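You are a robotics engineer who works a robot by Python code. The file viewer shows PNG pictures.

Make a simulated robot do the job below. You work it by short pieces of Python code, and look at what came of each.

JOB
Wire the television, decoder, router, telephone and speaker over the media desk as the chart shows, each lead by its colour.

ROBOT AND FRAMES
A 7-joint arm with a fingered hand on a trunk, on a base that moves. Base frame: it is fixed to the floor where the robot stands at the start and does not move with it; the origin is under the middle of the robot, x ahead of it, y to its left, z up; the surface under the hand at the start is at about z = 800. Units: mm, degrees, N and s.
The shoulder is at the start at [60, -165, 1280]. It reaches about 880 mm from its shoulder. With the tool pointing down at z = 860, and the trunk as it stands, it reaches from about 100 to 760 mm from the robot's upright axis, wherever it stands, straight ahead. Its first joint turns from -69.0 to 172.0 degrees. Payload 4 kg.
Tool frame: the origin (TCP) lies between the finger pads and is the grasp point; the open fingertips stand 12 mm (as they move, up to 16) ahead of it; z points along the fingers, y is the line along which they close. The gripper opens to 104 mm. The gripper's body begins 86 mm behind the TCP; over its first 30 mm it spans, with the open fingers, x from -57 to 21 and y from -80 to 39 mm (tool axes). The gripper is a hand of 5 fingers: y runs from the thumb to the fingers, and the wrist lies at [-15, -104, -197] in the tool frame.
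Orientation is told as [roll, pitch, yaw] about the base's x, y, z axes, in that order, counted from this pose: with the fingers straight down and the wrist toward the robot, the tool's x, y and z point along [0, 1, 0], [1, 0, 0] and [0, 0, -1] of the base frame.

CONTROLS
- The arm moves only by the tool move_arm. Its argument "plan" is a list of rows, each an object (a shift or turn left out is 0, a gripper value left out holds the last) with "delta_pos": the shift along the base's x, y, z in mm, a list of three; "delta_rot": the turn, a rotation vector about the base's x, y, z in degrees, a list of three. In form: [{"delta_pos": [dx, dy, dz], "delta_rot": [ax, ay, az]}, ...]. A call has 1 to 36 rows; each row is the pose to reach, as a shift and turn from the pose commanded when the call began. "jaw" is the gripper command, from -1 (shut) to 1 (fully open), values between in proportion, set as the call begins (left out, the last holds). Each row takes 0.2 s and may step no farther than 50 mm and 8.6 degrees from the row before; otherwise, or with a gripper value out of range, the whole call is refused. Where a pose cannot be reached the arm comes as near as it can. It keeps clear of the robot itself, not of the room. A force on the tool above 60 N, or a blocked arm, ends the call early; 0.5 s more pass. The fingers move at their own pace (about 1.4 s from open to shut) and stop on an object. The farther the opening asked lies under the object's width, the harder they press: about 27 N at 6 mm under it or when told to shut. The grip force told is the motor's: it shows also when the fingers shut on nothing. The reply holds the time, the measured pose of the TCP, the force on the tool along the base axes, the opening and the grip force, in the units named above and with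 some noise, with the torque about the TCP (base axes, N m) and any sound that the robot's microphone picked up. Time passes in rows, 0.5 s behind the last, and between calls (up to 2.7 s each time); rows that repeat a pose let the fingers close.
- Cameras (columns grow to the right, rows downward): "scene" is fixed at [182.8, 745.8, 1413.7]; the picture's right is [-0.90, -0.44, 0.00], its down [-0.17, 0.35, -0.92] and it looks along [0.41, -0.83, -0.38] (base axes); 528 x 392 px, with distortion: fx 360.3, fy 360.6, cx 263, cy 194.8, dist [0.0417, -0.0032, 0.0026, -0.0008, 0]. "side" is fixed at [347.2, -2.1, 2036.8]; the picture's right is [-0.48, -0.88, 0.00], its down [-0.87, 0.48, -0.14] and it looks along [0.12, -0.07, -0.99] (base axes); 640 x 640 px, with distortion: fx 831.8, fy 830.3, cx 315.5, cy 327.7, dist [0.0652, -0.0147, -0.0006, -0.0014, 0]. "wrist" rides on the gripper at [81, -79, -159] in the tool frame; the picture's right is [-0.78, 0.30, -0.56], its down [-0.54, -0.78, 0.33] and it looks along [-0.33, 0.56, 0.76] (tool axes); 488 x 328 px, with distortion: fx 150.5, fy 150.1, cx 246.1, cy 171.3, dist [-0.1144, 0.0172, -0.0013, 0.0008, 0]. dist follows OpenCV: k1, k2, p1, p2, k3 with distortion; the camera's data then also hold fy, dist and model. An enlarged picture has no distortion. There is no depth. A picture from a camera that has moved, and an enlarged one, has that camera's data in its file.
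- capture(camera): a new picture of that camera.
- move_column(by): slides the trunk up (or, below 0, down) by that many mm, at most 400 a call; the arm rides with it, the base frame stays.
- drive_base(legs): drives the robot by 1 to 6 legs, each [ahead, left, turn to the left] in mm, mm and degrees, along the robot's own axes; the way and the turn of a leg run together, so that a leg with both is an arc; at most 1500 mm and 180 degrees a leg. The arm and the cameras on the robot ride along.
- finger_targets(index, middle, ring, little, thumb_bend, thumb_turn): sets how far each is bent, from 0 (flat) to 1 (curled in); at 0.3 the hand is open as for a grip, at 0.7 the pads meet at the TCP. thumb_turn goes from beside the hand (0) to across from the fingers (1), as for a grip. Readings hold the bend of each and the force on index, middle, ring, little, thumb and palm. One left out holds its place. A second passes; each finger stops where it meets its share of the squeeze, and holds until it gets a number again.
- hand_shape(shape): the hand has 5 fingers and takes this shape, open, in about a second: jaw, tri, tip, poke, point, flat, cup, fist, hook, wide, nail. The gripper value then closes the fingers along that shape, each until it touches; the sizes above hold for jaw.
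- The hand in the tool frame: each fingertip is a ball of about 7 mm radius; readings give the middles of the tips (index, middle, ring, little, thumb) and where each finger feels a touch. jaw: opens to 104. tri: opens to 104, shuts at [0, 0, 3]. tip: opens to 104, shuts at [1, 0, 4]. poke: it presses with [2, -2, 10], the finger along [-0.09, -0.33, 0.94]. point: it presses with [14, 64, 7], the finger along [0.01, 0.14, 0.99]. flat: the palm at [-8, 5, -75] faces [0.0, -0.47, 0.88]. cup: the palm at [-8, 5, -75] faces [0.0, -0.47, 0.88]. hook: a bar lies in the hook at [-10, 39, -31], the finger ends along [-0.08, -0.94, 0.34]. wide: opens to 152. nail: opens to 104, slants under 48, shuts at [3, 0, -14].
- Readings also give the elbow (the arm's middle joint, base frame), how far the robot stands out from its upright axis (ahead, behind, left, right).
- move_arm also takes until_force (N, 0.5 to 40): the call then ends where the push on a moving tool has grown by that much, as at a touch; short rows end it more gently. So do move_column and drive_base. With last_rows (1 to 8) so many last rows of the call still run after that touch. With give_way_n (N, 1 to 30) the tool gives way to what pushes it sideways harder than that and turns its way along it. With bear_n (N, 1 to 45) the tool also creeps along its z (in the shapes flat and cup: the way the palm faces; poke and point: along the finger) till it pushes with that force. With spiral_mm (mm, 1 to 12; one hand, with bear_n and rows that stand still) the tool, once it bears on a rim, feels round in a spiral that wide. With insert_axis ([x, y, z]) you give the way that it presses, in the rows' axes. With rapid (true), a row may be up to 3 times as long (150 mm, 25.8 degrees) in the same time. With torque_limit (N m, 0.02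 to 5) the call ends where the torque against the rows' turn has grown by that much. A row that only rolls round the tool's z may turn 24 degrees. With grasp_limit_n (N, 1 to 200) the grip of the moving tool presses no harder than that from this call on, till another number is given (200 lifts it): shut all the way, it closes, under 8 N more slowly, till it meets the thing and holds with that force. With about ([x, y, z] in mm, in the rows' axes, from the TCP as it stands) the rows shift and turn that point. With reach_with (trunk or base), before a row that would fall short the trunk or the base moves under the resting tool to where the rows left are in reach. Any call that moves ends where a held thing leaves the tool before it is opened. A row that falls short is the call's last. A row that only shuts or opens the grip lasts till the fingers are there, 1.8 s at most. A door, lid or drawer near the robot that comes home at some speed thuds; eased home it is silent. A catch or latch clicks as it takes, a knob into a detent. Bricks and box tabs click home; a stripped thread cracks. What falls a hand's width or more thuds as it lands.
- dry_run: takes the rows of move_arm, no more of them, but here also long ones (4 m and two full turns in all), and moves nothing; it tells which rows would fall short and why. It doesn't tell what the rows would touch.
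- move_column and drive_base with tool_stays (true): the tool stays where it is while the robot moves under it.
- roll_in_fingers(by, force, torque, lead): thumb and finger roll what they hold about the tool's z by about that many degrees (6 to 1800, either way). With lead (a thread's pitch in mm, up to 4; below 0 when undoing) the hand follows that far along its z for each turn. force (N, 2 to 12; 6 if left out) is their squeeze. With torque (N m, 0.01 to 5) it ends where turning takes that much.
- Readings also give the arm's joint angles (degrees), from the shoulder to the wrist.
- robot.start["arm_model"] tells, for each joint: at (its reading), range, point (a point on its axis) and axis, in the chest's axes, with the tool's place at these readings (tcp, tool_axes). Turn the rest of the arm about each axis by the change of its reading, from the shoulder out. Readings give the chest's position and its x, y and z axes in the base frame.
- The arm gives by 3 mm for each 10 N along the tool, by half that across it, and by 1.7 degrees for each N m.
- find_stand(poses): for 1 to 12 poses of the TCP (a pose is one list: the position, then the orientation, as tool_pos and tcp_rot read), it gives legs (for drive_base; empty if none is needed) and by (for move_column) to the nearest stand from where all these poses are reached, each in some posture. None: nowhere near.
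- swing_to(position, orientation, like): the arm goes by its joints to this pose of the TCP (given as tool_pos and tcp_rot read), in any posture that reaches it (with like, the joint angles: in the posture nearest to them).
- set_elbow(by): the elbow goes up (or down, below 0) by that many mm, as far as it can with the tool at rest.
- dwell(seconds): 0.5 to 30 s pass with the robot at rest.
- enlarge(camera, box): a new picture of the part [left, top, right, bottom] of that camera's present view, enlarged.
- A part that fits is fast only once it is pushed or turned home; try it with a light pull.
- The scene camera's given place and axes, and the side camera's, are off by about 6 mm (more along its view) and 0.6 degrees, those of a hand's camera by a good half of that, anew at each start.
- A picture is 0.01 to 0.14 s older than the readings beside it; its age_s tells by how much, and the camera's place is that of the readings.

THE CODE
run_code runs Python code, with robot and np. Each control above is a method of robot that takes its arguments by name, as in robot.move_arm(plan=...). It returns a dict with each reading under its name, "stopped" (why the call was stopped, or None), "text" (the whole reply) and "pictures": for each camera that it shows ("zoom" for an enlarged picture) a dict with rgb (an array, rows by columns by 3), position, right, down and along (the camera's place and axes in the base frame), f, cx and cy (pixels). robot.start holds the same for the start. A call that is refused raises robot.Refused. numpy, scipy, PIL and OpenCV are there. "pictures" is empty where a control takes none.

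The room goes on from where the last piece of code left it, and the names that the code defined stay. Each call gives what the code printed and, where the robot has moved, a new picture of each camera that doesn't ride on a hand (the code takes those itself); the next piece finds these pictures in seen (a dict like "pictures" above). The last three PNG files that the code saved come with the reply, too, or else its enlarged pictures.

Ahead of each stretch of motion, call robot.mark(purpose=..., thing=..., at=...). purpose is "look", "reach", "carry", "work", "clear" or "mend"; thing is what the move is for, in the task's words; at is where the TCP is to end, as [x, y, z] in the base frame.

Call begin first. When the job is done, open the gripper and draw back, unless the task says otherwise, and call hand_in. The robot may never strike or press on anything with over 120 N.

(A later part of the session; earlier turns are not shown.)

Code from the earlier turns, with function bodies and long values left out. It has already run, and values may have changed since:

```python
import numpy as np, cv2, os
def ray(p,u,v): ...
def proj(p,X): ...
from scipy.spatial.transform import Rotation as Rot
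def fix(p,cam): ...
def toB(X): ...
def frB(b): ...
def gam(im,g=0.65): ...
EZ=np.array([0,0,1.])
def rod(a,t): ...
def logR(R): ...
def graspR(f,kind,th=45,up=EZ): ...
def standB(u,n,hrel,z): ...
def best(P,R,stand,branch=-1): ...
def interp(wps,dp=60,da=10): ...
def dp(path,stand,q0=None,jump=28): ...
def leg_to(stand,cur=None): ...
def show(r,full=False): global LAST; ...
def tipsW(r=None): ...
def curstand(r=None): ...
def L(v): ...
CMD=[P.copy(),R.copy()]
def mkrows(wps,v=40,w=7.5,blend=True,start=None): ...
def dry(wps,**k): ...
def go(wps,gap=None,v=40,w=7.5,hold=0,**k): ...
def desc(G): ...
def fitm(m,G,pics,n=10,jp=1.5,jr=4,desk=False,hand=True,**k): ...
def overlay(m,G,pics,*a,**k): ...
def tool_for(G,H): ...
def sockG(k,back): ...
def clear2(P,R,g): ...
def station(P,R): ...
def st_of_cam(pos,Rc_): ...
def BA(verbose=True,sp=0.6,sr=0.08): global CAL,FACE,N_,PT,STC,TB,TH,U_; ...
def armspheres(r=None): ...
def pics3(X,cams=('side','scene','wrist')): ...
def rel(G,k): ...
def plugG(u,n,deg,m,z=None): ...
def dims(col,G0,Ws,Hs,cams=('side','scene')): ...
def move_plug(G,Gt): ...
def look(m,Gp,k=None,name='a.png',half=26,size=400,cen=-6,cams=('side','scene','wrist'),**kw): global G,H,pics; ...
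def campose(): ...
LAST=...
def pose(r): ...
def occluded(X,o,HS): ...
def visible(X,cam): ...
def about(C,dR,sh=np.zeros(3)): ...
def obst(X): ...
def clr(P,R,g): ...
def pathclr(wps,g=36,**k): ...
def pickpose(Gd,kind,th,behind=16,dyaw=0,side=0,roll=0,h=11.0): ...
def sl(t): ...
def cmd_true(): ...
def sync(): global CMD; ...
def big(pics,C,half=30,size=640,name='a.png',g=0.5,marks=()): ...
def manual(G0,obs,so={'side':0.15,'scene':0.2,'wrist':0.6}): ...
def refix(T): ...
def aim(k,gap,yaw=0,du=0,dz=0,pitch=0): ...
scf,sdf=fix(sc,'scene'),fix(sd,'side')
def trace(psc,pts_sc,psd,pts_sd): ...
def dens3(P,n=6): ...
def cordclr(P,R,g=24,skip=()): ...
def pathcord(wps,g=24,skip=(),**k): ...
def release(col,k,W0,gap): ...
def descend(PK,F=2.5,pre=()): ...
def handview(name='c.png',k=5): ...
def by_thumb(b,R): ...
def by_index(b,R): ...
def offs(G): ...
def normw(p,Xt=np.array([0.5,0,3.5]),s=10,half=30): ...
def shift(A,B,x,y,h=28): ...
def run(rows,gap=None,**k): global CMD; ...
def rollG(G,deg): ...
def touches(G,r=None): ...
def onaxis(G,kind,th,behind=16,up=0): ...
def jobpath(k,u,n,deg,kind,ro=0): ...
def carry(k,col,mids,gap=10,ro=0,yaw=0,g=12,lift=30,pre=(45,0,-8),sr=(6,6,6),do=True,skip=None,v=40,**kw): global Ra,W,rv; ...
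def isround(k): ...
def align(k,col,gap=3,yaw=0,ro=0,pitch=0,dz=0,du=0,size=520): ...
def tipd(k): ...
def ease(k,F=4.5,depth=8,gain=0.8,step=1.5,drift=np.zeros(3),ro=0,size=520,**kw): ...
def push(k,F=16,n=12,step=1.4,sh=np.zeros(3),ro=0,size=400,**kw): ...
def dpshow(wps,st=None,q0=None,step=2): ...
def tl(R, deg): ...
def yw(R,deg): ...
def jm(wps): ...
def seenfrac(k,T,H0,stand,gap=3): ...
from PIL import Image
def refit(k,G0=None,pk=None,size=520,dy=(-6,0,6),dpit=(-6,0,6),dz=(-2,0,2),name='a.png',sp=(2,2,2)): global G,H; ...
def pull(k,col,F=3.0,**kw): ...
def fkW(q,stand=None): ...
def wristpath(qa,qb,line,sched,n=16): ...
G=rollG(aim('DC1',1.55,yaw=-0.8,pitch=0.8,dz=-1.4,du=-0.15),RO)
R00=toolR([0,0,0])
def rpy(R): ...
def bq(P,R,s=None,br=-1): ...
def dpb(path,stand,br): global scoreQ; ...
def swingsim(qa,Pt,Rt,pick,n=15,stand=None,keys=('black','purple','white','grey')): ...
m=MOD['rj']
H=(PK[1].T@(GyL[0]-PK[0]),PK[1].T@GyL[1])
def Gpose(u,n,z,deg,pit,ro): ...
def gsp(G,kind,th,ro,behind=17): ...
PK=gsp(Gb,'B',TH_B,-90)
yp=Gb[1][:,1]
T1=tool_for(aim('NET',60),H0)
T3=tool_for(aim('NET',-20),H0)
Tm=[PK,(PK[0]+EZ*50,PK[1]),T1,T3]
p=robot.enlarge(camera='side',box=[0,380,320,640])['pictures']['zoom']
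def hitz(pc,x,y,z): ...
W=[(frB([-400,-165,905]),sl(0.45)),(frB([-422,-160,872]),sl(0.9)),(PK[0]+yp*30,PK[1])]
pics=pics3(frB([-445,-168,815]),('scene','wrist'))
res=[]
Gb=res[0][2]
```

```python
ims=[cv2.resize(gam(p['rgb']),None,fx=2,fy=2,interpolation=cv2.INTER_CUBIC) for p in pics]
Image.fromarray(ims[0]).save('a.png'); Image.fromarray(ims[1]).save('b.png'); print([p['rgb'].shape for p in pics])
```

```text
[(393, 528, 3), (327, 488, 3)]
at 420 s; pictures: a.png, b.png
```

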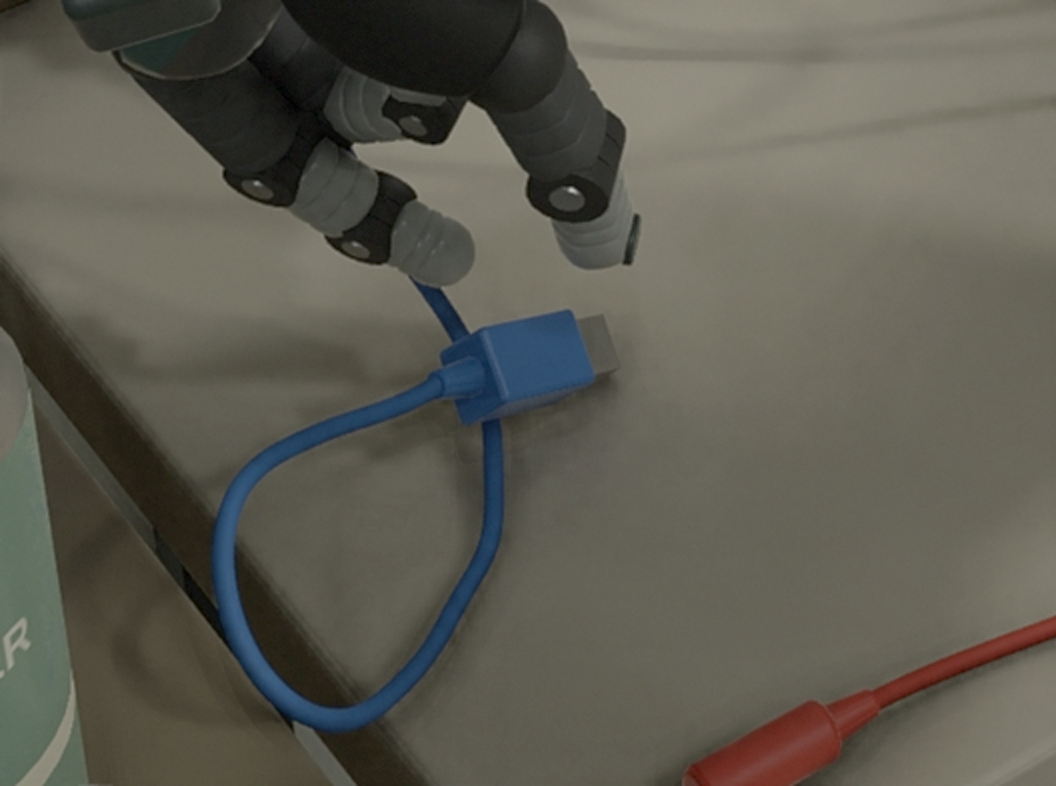

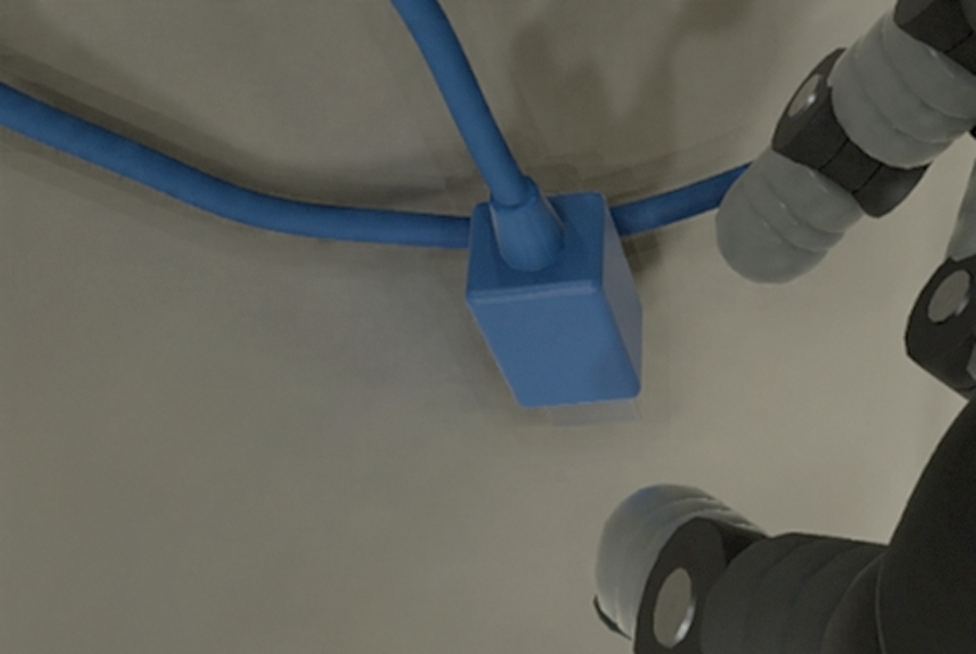

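```python
from scipy.optimize import least_squares
Lb,Wb,Hb=28,16,12.8
cor={'btl':(-Lb,Wb/2,Hb/2),'btr':(-Lb,-Wb/2,Hb/2),'ftl':(0,Wb/2,Hb/2),'ftr':(0,-Wb/2,Hb/2),'bbl':(-Lb,Wb/2,-Hb/2),'bbr':(-Lb,-Wb/2,-Hb/2)}
obs=[{'btl':(484,327),'ftl':(572,308),'ftr':(596,379),'btr':(508,402),'bbl':(440,352),'bbr':(464,426)},{'btr':(465,299),'btl':(603,289),'ftr':(520,408),'ftl':(642,398),'bbr':(472,202),'bbl':(604,191)}]
def cornerfit(G0,pics,obs,cor,use=(0,1),wo=0.0):
    def f(x):
        P=G0[0]+x[:3]; R=Rot.from_rotvec(x[3:6]).as_matrix()@G0[1]; e=[]
        for i in use:
            for k,xy in obs[i].items(): e+=list(proj(pics[i],P+R@np.array(cor[k])+(x[6:9] if (i==1 and wo) else 0))-((np.array(xy)+.5)/2-.5))
        return np.r_[e,x[6:9]/(wo or 0.01)]
    o=least_squares(f,np.zeros(9)); x=o.x; return (G0[0]+x[:3],Rot.from_rotvec(x[3:6]).as_matrix()@G0[1]),np.abs(o.fun[:-3]).max().round(1),np.round([x[6:9]@U_,x[6:9]@N_,x[8]],1)
for p in pics: p.pop('off',None)
for use,wo in (((0,1),0),((0,1),5),((0,),0),((1,),0)):
    G1,e,o=cornerfit(Gb,pics,obs,cor,use,wo); print(use,wo,desc(G1),e,o)
```

```text
(0, 1) 0 centre [-442.6 -159.8  815.3] front [-430.6 -156.1  809. ] dir -72.9 pitch -26.7 roll 40.4 1.8 [0. 0. 0.]
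(0, 1) 5 centre [-440.9 -156.8  812.7] front [-428.9 -153.1  806.5] dir -73.0 pitch -26.6 roll 40.4 1.2 [-1.6 -2.9  2.3]
(0,) 0 centre [-434.1 -142.2  799.8] front [-422.1 -138.4  793.7] dir -72.4 pitch -25.9 roll 41.5 0.5 [0. 0. 0.]
(1,) 0 centre [-442.6 -159.8  815.3] front [-430.7 -156.2  809. ] dir -73.3 pitch -26.8 roll 40.1 0.8 [0. 0. 0.]
at 420 s; pictures: none, as the robot has not moved
```

```python
Gb,_,_=cornerfit(Gb,pics,obs,cor,(0,1),0)
G1,info=fitm(m,Gb,pics,n=4,jp=0.5,jr=1,sr=(4,4,4),sp=(2,2,2),so={'side':0.15,'scene':0.2,'wrist':0.5}); print(desc(G1),info); Gb=G1
overlay(m,Gb,pics,'a.png',half=36,size=500,cen=-10)
for ro in (-90,-80,-74):
    PK=gsp(Gb,'B',41,ro,16); PK=(PK[0]-PK[1][:,1]*3,PK[1]); tips=toB(PK[0]+np.array(LAST['fingertips'])[[0,4]]@PK[1].T)
    print(ro,toB(PK[0]).round(1),clr(*PK,24.6),tips.round(1).tolist(),np.degrees(logR(PK[1]@CMD[1].T)).round(1),toB(PK[0]+PK[1]@np.array([81,-79,-159.])).round(),bq(*PK))
print(toB(CMD[0]),toB(tipsW()[[0,4]]).round(1))
```

```text
centre [-442.7 -159.5  815.3] front [-430.5 -156.   809.2] dir -73.9 pitch -25.6 roll 40.2 {'sd': array([0.61, 0.22, 0.51, 0.55, 0.44, 0.25]), 'inl': 191.2, 'n': 347, 'off': [[-0.0, -0.0], [-0.3, 0.0]], 'next': [190.8, 190.6, 190.5]}
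-90 [-444.9 -160.3  821. ] (8.7, 14, 0.0) [[-453.1, -149.0, 805.2], [-433.3, -174.0, 832.4]] [-1.6 16.6  8.7] [-552. -219.  973.] (47, [65, 38, -99, 67, 71, -68, 32])
-80 [-444.7 -161.   820.9] (4.5, 14, 3.9) [[-452.6, -146.8, 807.4], [-433.9, -177.1, 829.6]] [-2.8  7.9  4.1] [-550. -234.  968.] (47, [64, 41, -99, 75, 59, -68, 47])
-74 [-444.6 -161.4  820.8] (2.1, 14, 6.4) [[-452.2, -145.7, 808.9], [-434.4, -178.7, 827.7]] [-3.5  2.6  1.3] [-550. -243.  964.] (46, [63, 42, -99, 79, 52, -69, 56])
[-441.03 -156.78  846.4 ] [[-449.1 -140.7  835.3]
 [-430.7 -174.4  852.2]]
at 420 s; pictures: a.png
```

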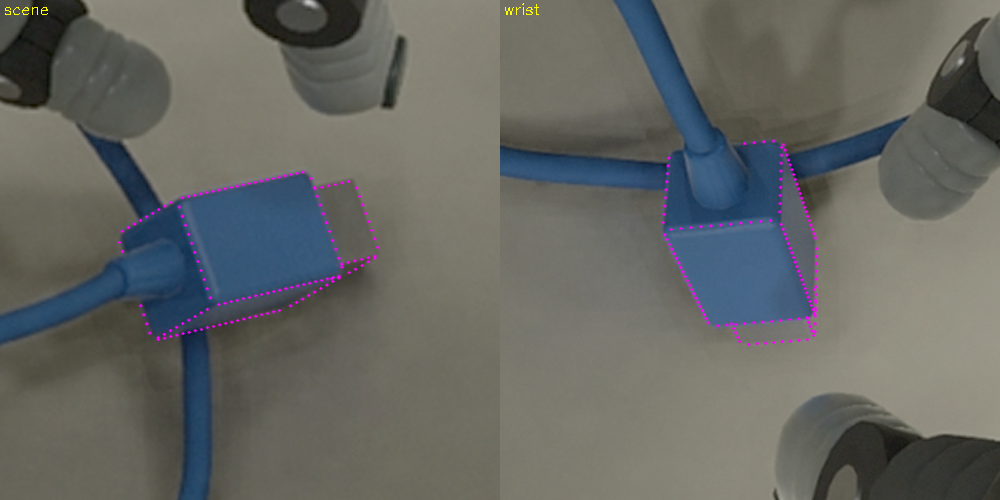

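```python
PK=gsp(Gb,'B',45,-78,16); PK=(PK[0]-PK[1][:,1]*2.5,PK[1]); ap=rollG(Gb,-78)[1][:,2]
print(clr(*PK,24.6),toB(PK[0]+np.array(LAST['fingertips'])[[0,4]]@PK[1].T).round(1).tolist())
rows=mkrows([(PK[0]+ap*14,PK[1])],v=8,w=4)+[(PK[0]+ap*d,PK[1]) for d in (11,8,6,4,2.5,1,0)]
r=run(rows,until_force=2.5); print(r['finger forces'])
look(m,Gb,None,'a.png',sr=(6,5,5),sp=(3,3,3),cen=-10,size=480); print(offs(rollG(G,-90)),offs(rollG(G,-78)))
```

```text
(11.5, 14, 4.9) [[-452.7, -146.1, 807.6], [-434.2, -177.2, 828.7]]
   (resynced, off by 2.9 mm 0.1 deg)
t 422.2 stop: stopped in row 9: the force on the tool changed by as much as was asked; the commanded pose now lies on the row's line, as far along as the tool got | B [-443.9 -159.   823. ] F(u,n,z) [-0.1  1.6  2.6] gap 24.3 grip 0.1 q [38, 39, -56, 79, 38, -82, 36] elb [-182. -286. 1113.]
   > joints allow a turn about the tool's z of: [90.0, -90.0]
   > stopped in row 9: the force on the tool changed by as much as was asked; the commanded pose now lies on the row's line, as far along as the tool got
[0.1, 0.1, 0.0, 0.0, 0.1, 0.0]
centre [-444.4 -159.8  810.3] front [-431.8 -156.8  804.9] dir -76.7 pitch -22.7 roll 34.6 {'sd': array([0.87, 0.29, 0.69, 1.03, 1.1 , 0.45]), 'inl': 65.8, 'n': 309, 'off': [[0.0, 0.0], [0.0, 0.0]], 'next': [32.5, 29.8, 27.5]}
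tips [[-17.1, 10.6, 11.3], [-15.5, -28.3, -0.7]] | pinch line above axis 7.68 tips [[-17.1, 12.7, 8.9], [-15.5, -27.8, 5.2]] | pinch line above axis 7.68
at 422 s; pictures: scene, side, a.png
```

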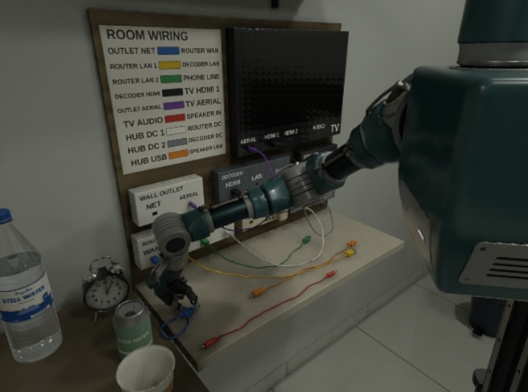

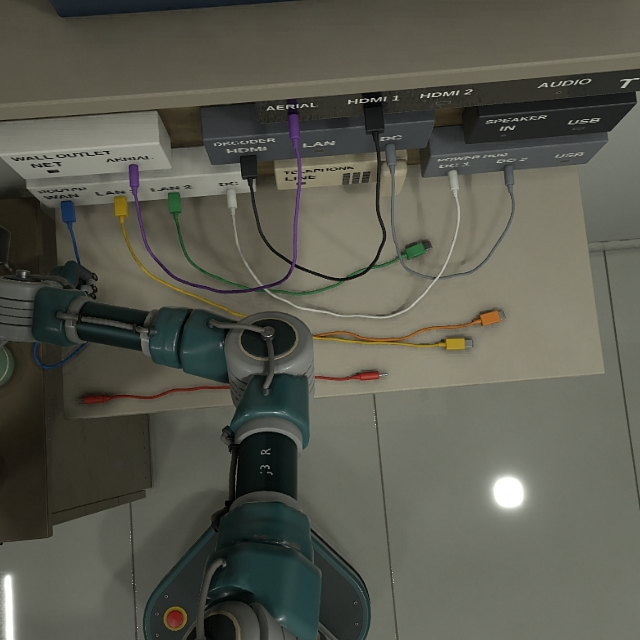

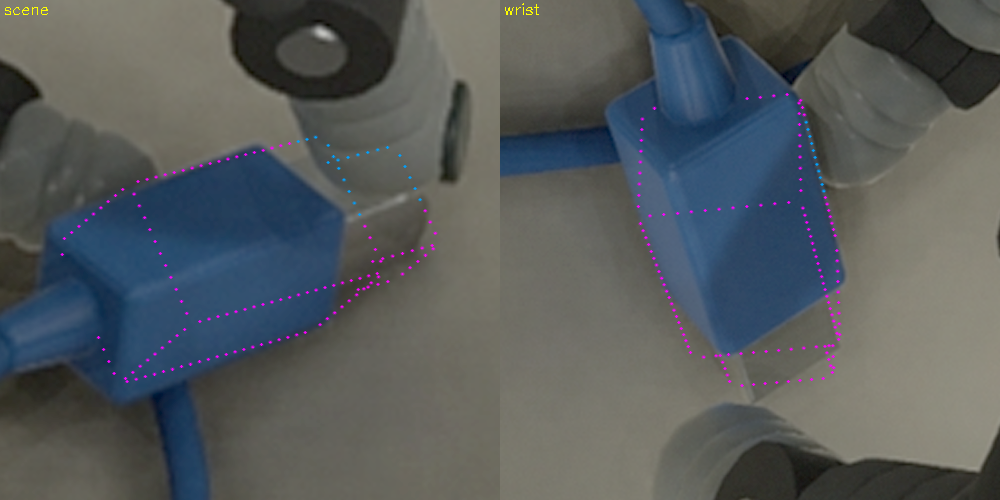

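```python
F=np.array(LAST['contact_force']); T=np.array(LAST['ft_torque']); print(LAST['text'])
Fb=np.array([F@U_,F@N_,F[2]]); Tb=np.array([T@U_,T@N_,T[2]])*1000; print(Fb,Tb,np.cross(Fb,Tb)/(Fb@Fb))
p=robot.enlarge(camera='scene',box=[70,200,250,334])['pictures']['zoom']; Image.fromarray(cv2.resize(gam(p['rgb']),None,fx=2,fy=2,interpolation=cv2.INTER_CUBIC)).save('a.png')
pics=pics3(frB([-445,-165,812]),('scene','wrist'))
ims=[cv2.resize(gam(p['rgb']),None,fx=2,fy=2,interpolation=cv2.INTER_CUBIC) for p in pics]
Image.fromarray(ims[0]).save('b.png'); Image.fromarray(ims[1]).save('c.png')
```

```text
time: 422.2
tool_pos: [663.5, 192.5, 823.0]
tcp_rot: [-15.6, 28.7, 7.5]
contact_force: [1.5, -0.5, 2.6]
ft_torque: [0.01, -0.05, -0.03]
finger_gap: 24.3
finger_force: 0.1
shape: tip
bend: [0.59, 0.93, 0.95, 0.96, 0.6, 1.0]
finger forces: [0.1, 0.1, 0.0, 0.0, 0.1, 0.0]
fingertips: [[0.4, 19.6, 3.9], [-8.2, -4.4, -46.8], [-25.4, -7.1, -56.2], [-36.0, -7.3, -62.6], [0.3, -21.1, 2.4]]
joint angles: [38.5, 39.4, -56.0, 78.8, 38.0, -81.6, 36.5]
elbow: [441.9, 4.0, 1113.3]
joints allow a turn about the tool's z of: [90.0, -90.0]
trunk travel left (down, up): [-817.0, 93.0]
robot x, y, heading: [96.6, 273.2, 19.0]
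stands out: [589.0, 240.0, 240.0, 451.0]
chest position: [101.7, 270.9, 1322.8]
chest axes: [[0.9451, 0.3269, -0.0024], [-0.3269, 0.9451, 0.0029], [0.0032, -0.0019, 1.0]]
stopped in row 9: the force on the tool changed by as much as was asked; the commanded pose now lies on the row's line, as far along as the tool got
[-0.15  1.57  2.6 ] [ 41.71  29.33 -30.  ] [-13.33  11.23  -7.56]
at 422 s; pictures: a.png, b.png, c.png
```

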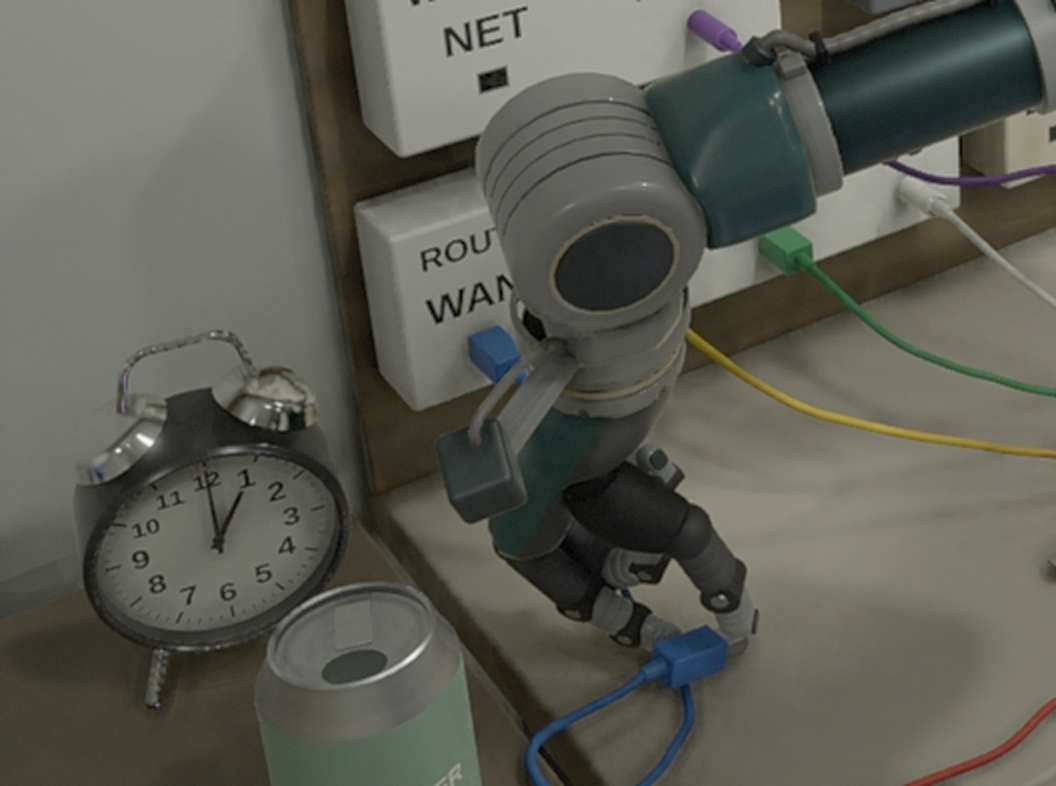

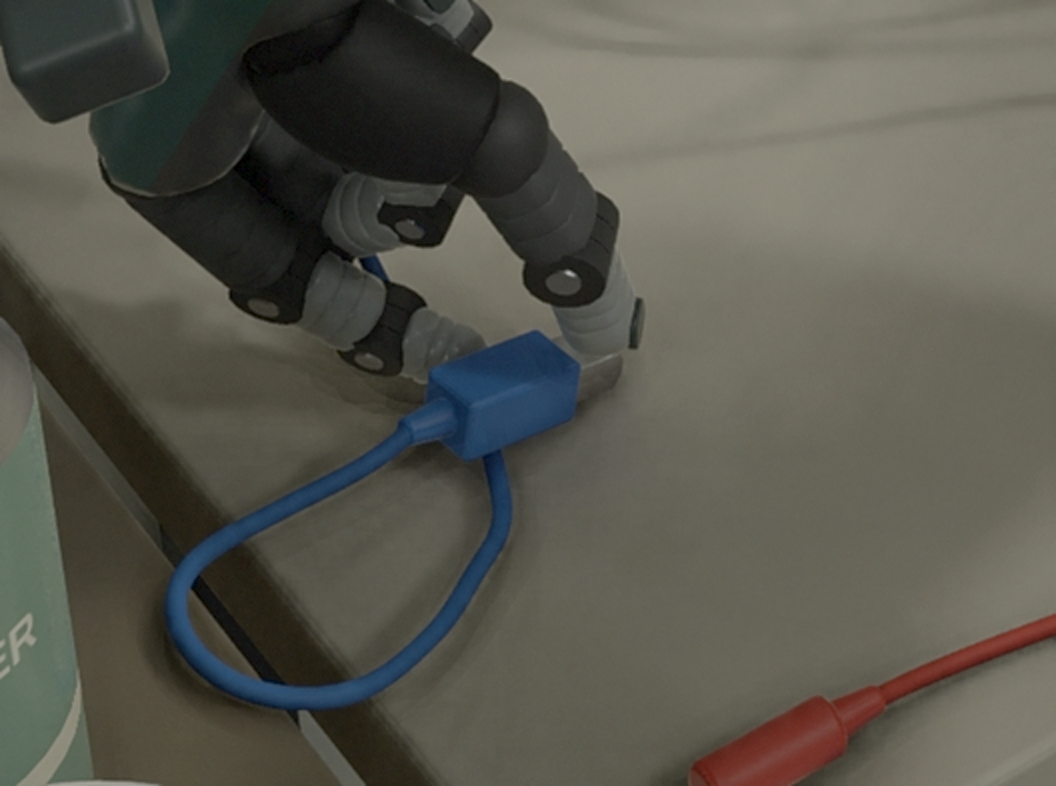

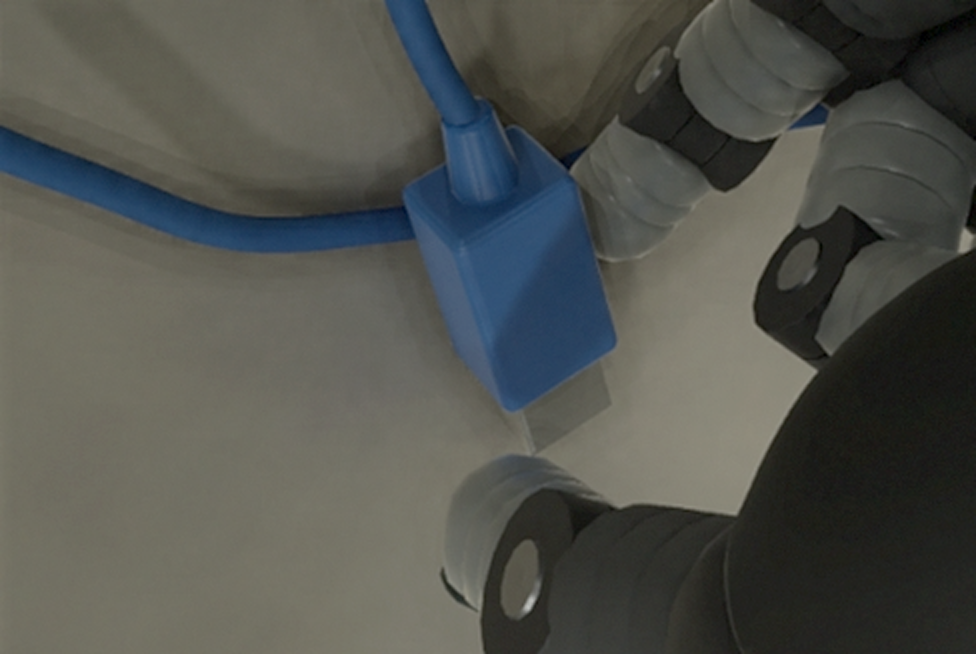

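```python
cor['fbr']=(0,-Wb/2,-Hb/2); cor['fbl']=(0,Wb/2,-Hb/2)
obs=[{'btl':(429,372),'ftl':(538,328),'ftr':(581,366),'btr':(468,405),'bbr':(467,461),'fbr':(577,419)},{'btr':(461,244),'btl':(574,175),'ftl':(619,346),'ftr':(509,415),'bbr':(401,190),'bbl':(515,123)}]
Gb,e,o=cornerfit(Gb,pics,obs,cor,(0,1),0); print(desc(Gb),e)
G1,info=fitm(m,Gb,pics,n=4,jp=0.5,jr=1,sr=(4,4,4),sp=(2,2,2),so={'side':0.15,'scene':0.2,'wrist':0.5}); print(desc(G1),info); Gb=G1
overlay(m,Gb,pics,'a.png',half=36,size=500,cen=-10); print(offs(Gb))
for th in (46,50,54,58):
  for ro in (0,10,18):
    PK=gsp(Gb,'B',th,ro,16); tips=toB(PK[0]+np.array(LAST['fingertips'])[[0,4]]@PK[1].T)
    H0=(PK[1].T@(Gb[0]-PK[0]),PK[1].T@Gb[1]); T2=tool_for(aim('NET',-12),H0)
    print(th,ro,clr(*PK,24.6),tips.round().tolist(),np.degrees(np.linalg.norm(logR(PK[1]@CMD[1].T))).round(1),toB(PK[0]+PK[1]@np.array([81,-79,-159.])).round(),bq(*PK)[0],'ins',clr(*T2,13))
```

```text
centre [-448.5 -160.5  810.2] front [-435.  -158.8  807.1] dir -82.8 pitch -12.9 roll -0.8 3.8
centre [-448.2 -159.9  810.3] front [-434.9 -157.6  806.8] dir -80.4 pitch -14.2 roll 3.6 {'sd': array([0.52, 0.46, 0.45, 0.66, 0.52, 0.34]), 'inl': 174.4, 'n': 330, 'off': [[-0.0, -0.1], [-0.7, -0.1]], 'next': [174.1, 174.0, 172.1]}
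tips [[-14.5, 14.6, -1.1], [-7.4, -16.5, 24.2]] | pinch line above axis 8.34
46 0 (-13.2, 14, 13.9) [[-453.0, -141.0, 812.0], [-447.0, -181.0, 811.0]] 40.0 [-586. -267.  907.] 29 ins (5.1, 2, 99.0)
46 10 (-4.5, 14, 9.9) [[-452.0, -141.0, 815.0], [-448.0, -181.0, 807.0]] 49.6 [-589. -276.  892.] 24 ins (5.1, 2, 99.0)
46 18 (-3.6, 14, 5.6) [[-451.0, -142.0, 818.0], [-449.0, -180.0, 804.0]] 57.3 [-591. -282.  879.] 21 ins (5.1, 2, 99.0)
50 0 (-12.2, 14, 14.4) [[-453.0, -141.0, 812.0], [-447.0, -181.0, 811.0]] 39.3 [-579. -267.  917.] 31 ins (5.3, 2, 99.0)
50 10 (-2.0, 14, 10.6) [[-452.0, -141.0, 815.0], [-448.0, -181.0, 807.0]] 48.9 [-581. -278.  902.] 26 ins (5.3, 2, 99.0)
50 18 (-2.6, 14, 6.3) [[-451.0, -142.0, 818.0], [-449.0, -180.0, 804.0]] 56.7 [-583. -285.  889.] 25 ins (5.3, 2, 99.0)
54 0 (-9.9, 14, 15.0) [[-453.0, -141.0, 812.0], [-447.0, -181.0, 811.0]] 39.0 [-571. -266.  927.] 33 ins (3.6, 7, 99.0)
54 10 (1.5, 14, 11.2) [[-452.0, -141.0, 815.0], [-448.0, -181.0, 807.0]] 48.6 [-572. -279.  911.] 29 ins (3.6, 7, 99.0)
54 18 (-0.0, 14, 6.8) [[-451.0, -142.0, 818.0], [-449.0, -180.0, 804.0]] 56.4 [-574. -287.  898.] 27 ins (3.6, 7, 99.0)
58 0 (-6.3, 14, 15.4) [[-453.0, -141.0, 812.0], [-447.0, -181.0, 811.0]] 39.1 [-562. -265.  936.] 35 ins (-1.0, 7, 99.0)
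58 10 (5.9, 14, 11.8) [[-452.0, -141.0, 815.0], [-448.0, -181.0, 807.0]] 48.6 [-563. -280.  920.] 32 ins (-1.0, 7, 99.0)
58 18 (4.1, 14, 7.3) [[-451.0, -142.0, 818.0], [-449.0, -180.0, 805.0]] 56.3 [-565. -290.  906.] 31 ins (-1.0, 7, 99.0)
at 422 s; pictures: a.png
```

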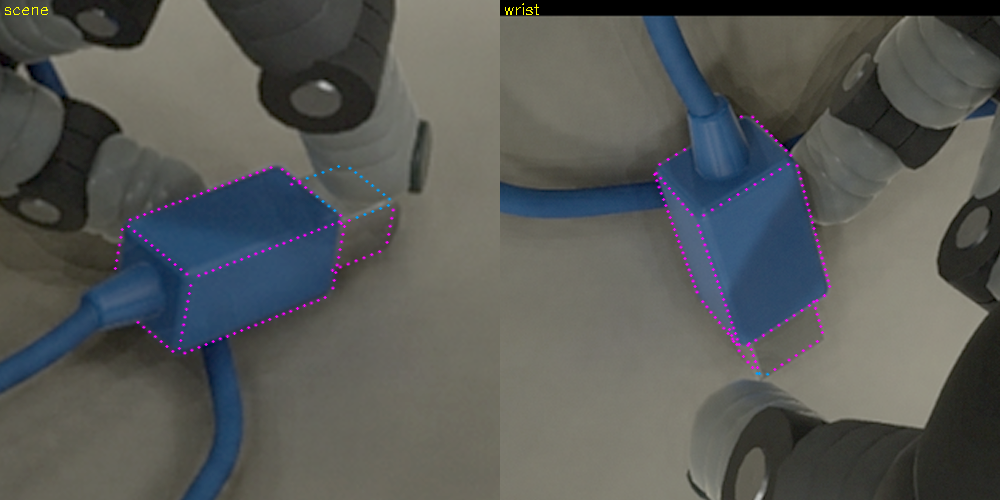

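```python
ft=np.array(LAST['fingertips']); I0=tipsW()[0]; P0,R0=pose(LAST)
for th,dy,ro in ((50,18,-2),(50,14,-2),(52,16,0),(48,20,-2)):
    Gy=(Gb[0],rod(EZ,np.radians(dy))@Gb[1]); Gy=rollG(Gy,ro-3.6); Rt=graspR(Gy[1][:,0],'B',th,up=Gy[1][:,2])
    C=Gb[0]-Gb[1][:,0]*16.5+Gb[1][:,2]*0.3; ax=ft[0]-ft[4]; ax=Rt@ax/np.linalg.norm(ax)
    It=C+ax*(16.2/(ax@Gb[1][:,1])); Pt=It-Rt@ft[0]
    rv=logR(Rt@R0.T); Ra=R0
    path=[(I0+(It-I0)*t-sl(t)@ft[0],sl(t)) for t in np.linspace(0,1,9)[1:]]
    print(th,dy,[clr(P,R,24.5)[0] for P,R in path],toB(It).round(1),toB(Pt+Rt@ft[4]).round(1),((It-Gb[0])@Gb[1]).round(1),toB(Pt+Rt@np.array([81,-79,-159.])).round(),bq(Pt,Rt),round(np.degrees(np.linalg.norm(rv))))
print(toB(I0))
p=robot.enlarge(camera='scene',box=[90,290,210,392])['pictures']['zoom']; q=fix(p,'scene'); im=gam(p['rgb']).copy()
for c,rr,top in (((-593,-218),36,938),((-622,-348),50,920)):
    for a in np.linspace(0,6.28,40):
        t=proj(q,frB([c[0]+rr*np.cos(a),c[1]+rr*np.sin(a),top])); cv2.circle(im,(int(t[0]),int(t[1])),1,(255,0,0),-1)
Image.fromarray(cv2.resize(im,None,fx=1.5,fy=1.5)).save('a.png')
```

```text
50 18 [10.9, 9.2, 8.9, 10.6, 14.2, 19.4, 25.1, 19.8] [-458.5 -145.   810. ] [-439.8 -181.1  812.7] [-21.3  16.2  -3.1] [-540. -296.  925.] (39, [58, 42, -103, 90, 20, -76, 83]) 29
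50 14 [10.2, 7.5, 5.8, 5.9, 7.9, 11.6, 16.5, 16.0] [-457.2 -144.9  810. ] [-441.1 -182.2  812.8] [-20.1  16.2  -2.8] [-549. -290.  925.] (38, [62, 40, -108, 89, 24, -77, 87]) 29
52 16 [11.2, 9.7, 9.4, 10.8, 13.9, 18.4, 24.0, 20.8] [-457.7 -145.   810.6] [-440.6 -181.9  812. ] [-20.7  16.2  -2.4] [-541. -294.  927.] (39, [58, 42, -104, 91, 19, -76, 87]) 30
48 20 [10.7, 8.9, 9.2, 11.8, 16.5, 22.9, 22.6, 18.4] [-459.1 -145.1  810. ] [-439.2 -180.6  812.7] [-21.9  16.2  -3.3] [-539. -301.  920.] (39, [58, 42, -103, 90, 19, -76, 80]) 29
[-451.27 -145.57  810.2 ]
at 422 s; pictures: a.png
```

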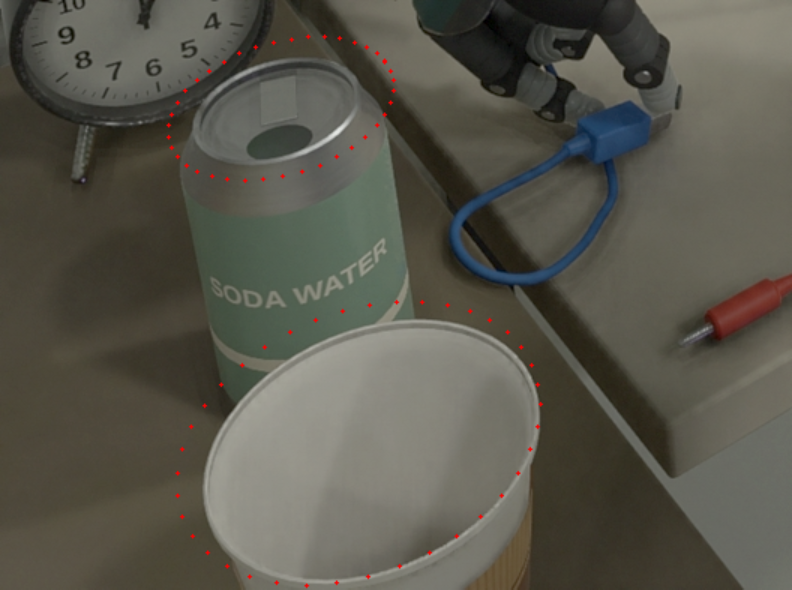

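```python
th,dy=50,15
Gy=rollG((Gb[0],rod(Gb[1][:,2],np.radians(dy))@Gb[1]),-3.0); Rt=graspR(Gy[1][:,0],'B',th,up=Gy[1][:,2])
C=Gb[0]-Gb[1][:,0]*16.5+Gb[1][:,2]*0.0; ax=ft[0]-ft[4]; ax=Rt@ax/np.linalg.norm(ax)
It=C+ax*(16.2/(ax@Gb[1][:,1])); Pt=It-Rt@ft[0]; rv=logR(Rt@R0.T); Ra=R0
ts=[0.06,0.18,0.32,0.46,0.6,0.74,0.86,0.95,1]
path=[(I0+(It-I0)*t-sl(t)@ft[0],sl(t)) for t in ts]
print([clr(P,R,24.5)[0] for P,R in path],((It-Gb[0])@Gb[1]).round(1),((Pt+Rt@ft[4]-Gb[0])@Gb[1]).round(1),toB(It).round(1),toB(Pt+Rt@ft[4]).round(1))
if min(clr(P,R,24.5)[0] for P,R in path)>5:
    r=run(path,until_force=4); print(r['finger forces'])
    look(m,Gb,None,'a.png',sr=(6,5,5),sp=(3,3,3),cen=-10,size=480); print(offs(G))
```

```text
[11.9, 8.9, 7.2, 8.7, 13.3, 20.1, 16.4, 12.7, 10.8] [-20.5  16.2  -1.4] [-10.8 -23.2   2. ] [-457.2 -144.9  811.5] [-441.2 -182.3  810. ]
   (off by [ 0.25 -0.59  1.05] 34.3 deg)
t 424.4 stop: None | B [-450.2 -164.2  814.8] F(u,n,z) [ 0.7 -0.4 -0.1] gap 25.7 grip 0.1 q [30, 38, -64, 91, -4, -85, 67] elb [-167. -310. 1084.]
   > joints allow a turn about the tool's z of: [120.0, -180.0]
[0.1, 0.1, 0.0, 0.0, 0.3, 0.0]
centre [-449.5 -157.8  809.5] front [-436.  -155.6  806.7] dir -80.9 pitch -11.6 roll 2.8 {'sd': array([0.16, 0.19, 0.38, 0.63, 0.55, 0.36]), 'inl': 167.7, 'n': 348, 'off': [[-0.0, 0.0], [-0.1, -0.2], [-0.9, 0.4]], 'next': [166.7, 156.9, 156.8]}
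tips [[-14.3, 10.2, -6.3], [-14.1, -25.1, 13.9]] | pinch line above axis -0.39
at 424 s; pictures: scene, side, a.png
```

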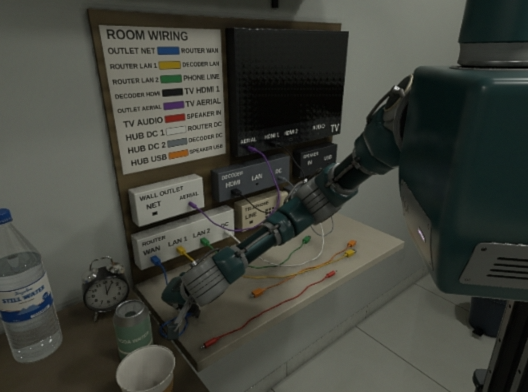

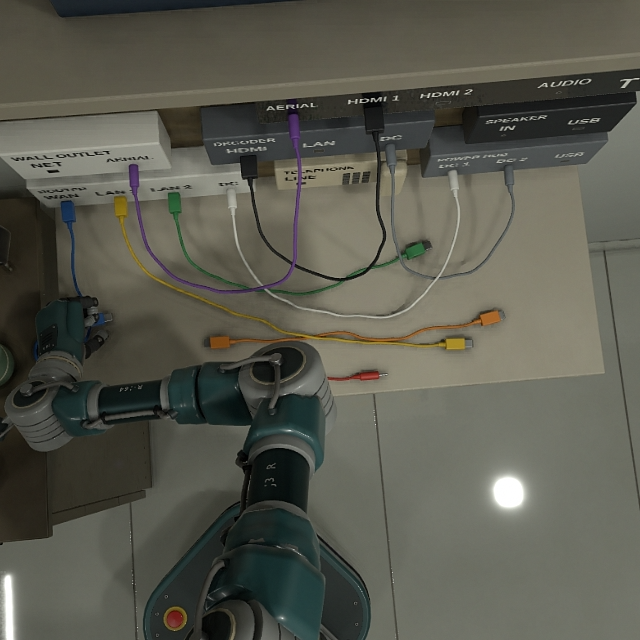

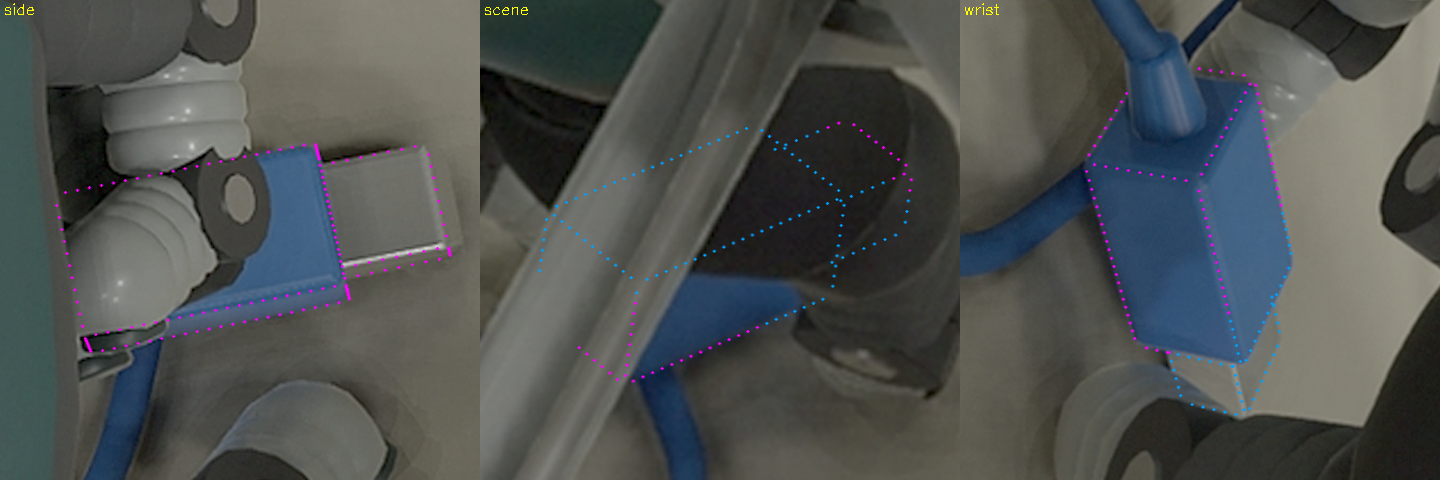

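```python
print(R00)
R0=R00.copy()
Pm,Rm=pose(LAST); print(np.degrees(np.linalg.norm(logR(Rm@CMD[1].T))))
look(m,G,None,'a.png',sr=(6,5,5),sp=(3,3,3),cen=-10,size=480); print(offs(G))
```

```text
[[ 0.  1.  0.]
 [ 1.  0.  0.]
 [ 0.  0. -1.]]
0.16495293704469885
centre [-449.5 -157.8  809.6] front [-435.9 -155.6  806.9] dir -80.9 pitch -11.4 roll 2.9 {'sd': array([0.16, 0.19, 0.34, 0.61, 0.4 , 0.36]), 'inl': 188.7, 'n': 396, 'off': [[-0.0, 0.0], [-0.1, -0.2], [-0.9, 0.4]], 'next': [188.4, 187.6, 187.3]}
tips [[-20.0, 13.4, 1.1], [-9.9, -26.0, 3.6]] | pinch line above axis 1.96
at 424 s; pictures: a.png
```

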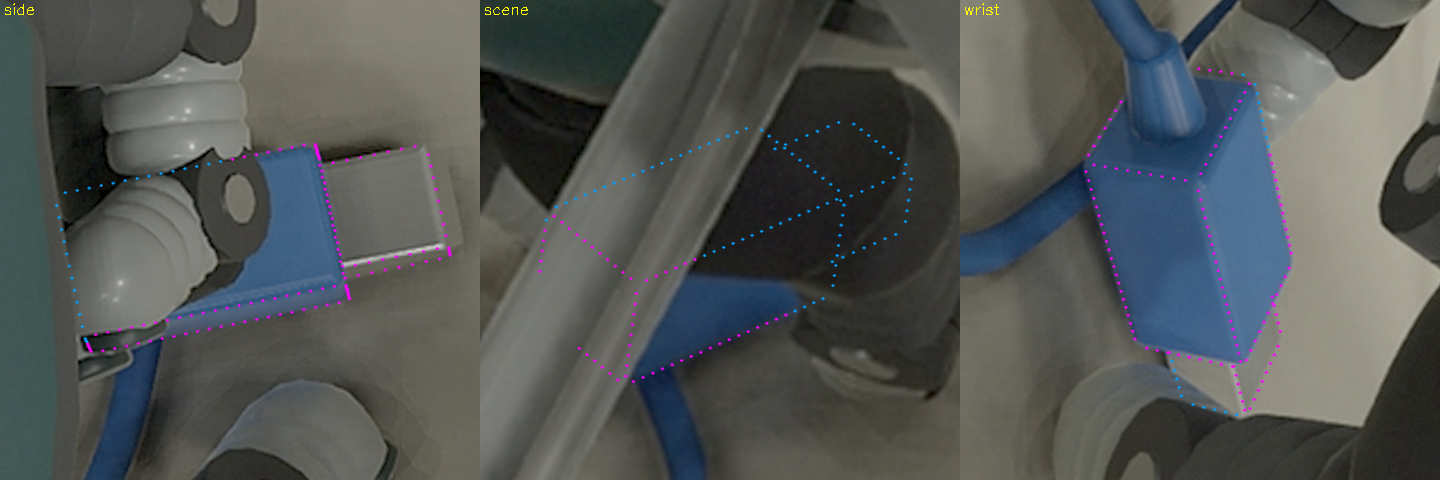

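```python
Gb=G; P,R=CMD; d=R[:,1].copy(); d[2]=0
r=run([(P-EZ*1.0+d*2.5,R)]+[(P-EZ*1.0+d*3,R)]*3,gap=0,grasp_limit_n=20); print(r['finger forces'])
Gp=(Gb[0]-Gb[1][:,0]*16+rod(EZ,np.radians(10))@Gb[1][:,0]*16-d*2,rod(EZ,np.radians(10))@Gb[1])
look(m,Gp,None,'a.png',sr=(6,6,8),sp=(3,3,3),cen=-10,size=480); print(offs(G),touches(G))
```

```text
(off by [1.25 1.39 2.25] 0.1 deg)
t 425.6 stop: None | B [-450.4 -159.5  815. ] F(u,n,z) [0.2 2.2 1.7] gap 9.7 grip 20.1 q [30, 38, -64, 90, -4, -84, 67] elb [-168. -312. 1084.]
   > mean force: [0.38, -0.46, 1.53]
   > touch: [[1.5, 8.6, 3.9], -, -, -, [-3.0, -6.7, 3.8]]
   > joints allow a turn about the tool's z of: [120.0, -180.0]
[17.9, 0.0, 0.0, 0.0, 17.9, 0.0]
centre [-449.2 -158.   811.5] front [-436.3 -152.9  809.4] dir -68.8 pitch -8.5 roll -4.2 {'sd': array([0.16, 0.22, 0.35, 1.11, 0.54, 0.43]), 'inl': 128.2, 'n': 307, 'off': [[0.0, 0.0], [0.0, 0.0], [0.3, -0.2]], 'next': [116.3, 115.5, 115.4]}
tips [[-17.4, 12.2, 0.4], [-12.3, -12.4, 1.7]] | pinch line above axis 1.04 [[-15.7, 7.9, 0.3], [-11.2, -7.4, 0.9]]
at 426 s; pictures: scene, side, a.png
```

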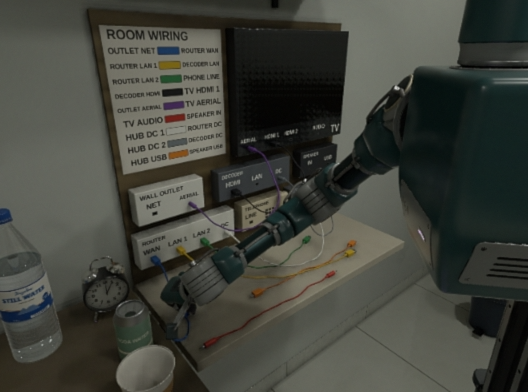

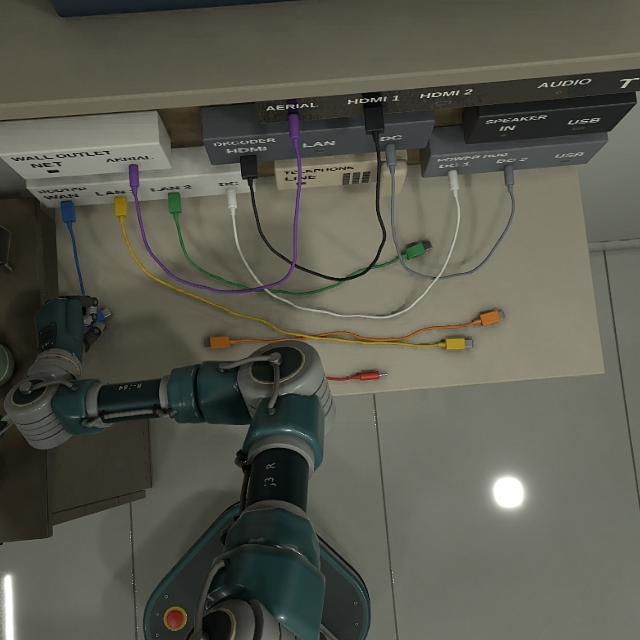

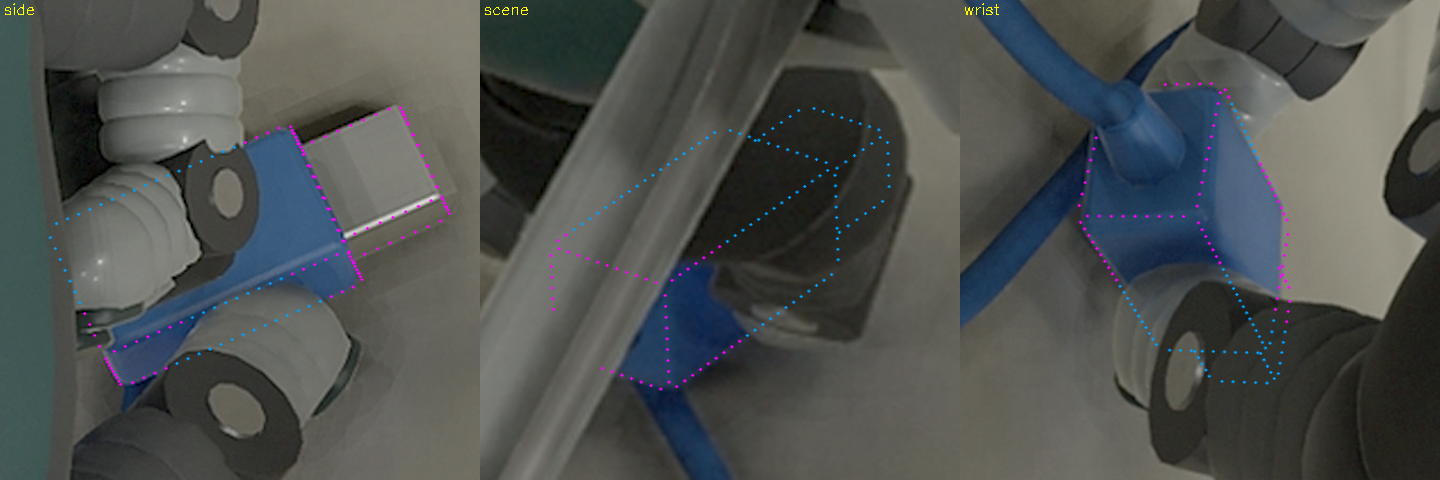

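```python
refit('NET',size=480,dy=(-4,0,4),dpit=(-5,0,5),dz=(-2,0,2)); print(desc(G))
carry('NET','blue',[((-444,-160,900),0.35),((-440,-140,975),0.8)],do=False,skip=('blue',))
T2=tool_for(aim('NET',-12),H); print(clr(*T2,10))
```

```text
tip du 13.26 dn -148.74 dz -207.10 | yaw -68.9 pitch -8.2 roll -6.2 132.4 301
tip du 13.36 dn -148.83 dz -206.92 | yaw -68.8 pitch -8.5 roll -5.4 129.5 303
tip du 13.31 dn -148.70 dz -207.00 | yaw -68.4 pitch -8.6 roll -3.1 128.9 306
tip du 13.24 dn -148.70 dz -207.16 | yaw -68.8 pitch -8.4 roll -4.7 128.3 304
tips [[-17.4, 12.1, 1.0], [-12.3, -12.6, 1.4]] | pinch line above axis 1.20 [[-15.7, 7.8, 0.8], [-11.2, -7.5, 0.8]]
centre [-449.2 -157.9  811.3] front [-436.3 -152.9  809.3] dir -68.9 pitch -8.2 roll -6.2
turn 69 [12.6, 28.5, 49.9, 62.9, 71.8, 82.4, 89.4, 91.4, 91.0, 83.7, 59.6, 35.2, 24.4]
{'black': [272, 264, 258, 248, 238, 228, 218, 210, 200, 185, 171, 164, 161], 'purple': [129, 121, 116, 108, 100, 95, 92, 88, 77, 66, 60, 56, 55], 'grey': [436, 430, 419, 408, 397, 385, 372, 358, 340, 320, 302, 295, 292], 'white': [218, 219, 220, 217, 215, 214, 214, 215, 216, 215, 213, 213, 214], 'green': [140, 145, 145, 142, 141, 141, 143, 148, 153, 155, 154, 156, 157], 'yellow': [79, 87, 86, 85, 87, 90, 95, 102, 109, 113, 114, 117, 119]}
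margin 25.8 [ 11.  31.  12.  99.  52. -62. -67.]
13 rows: every row is in reach
(2.4, 7, 99.0)
at 426 s; pictures: scene, side, a.png
```

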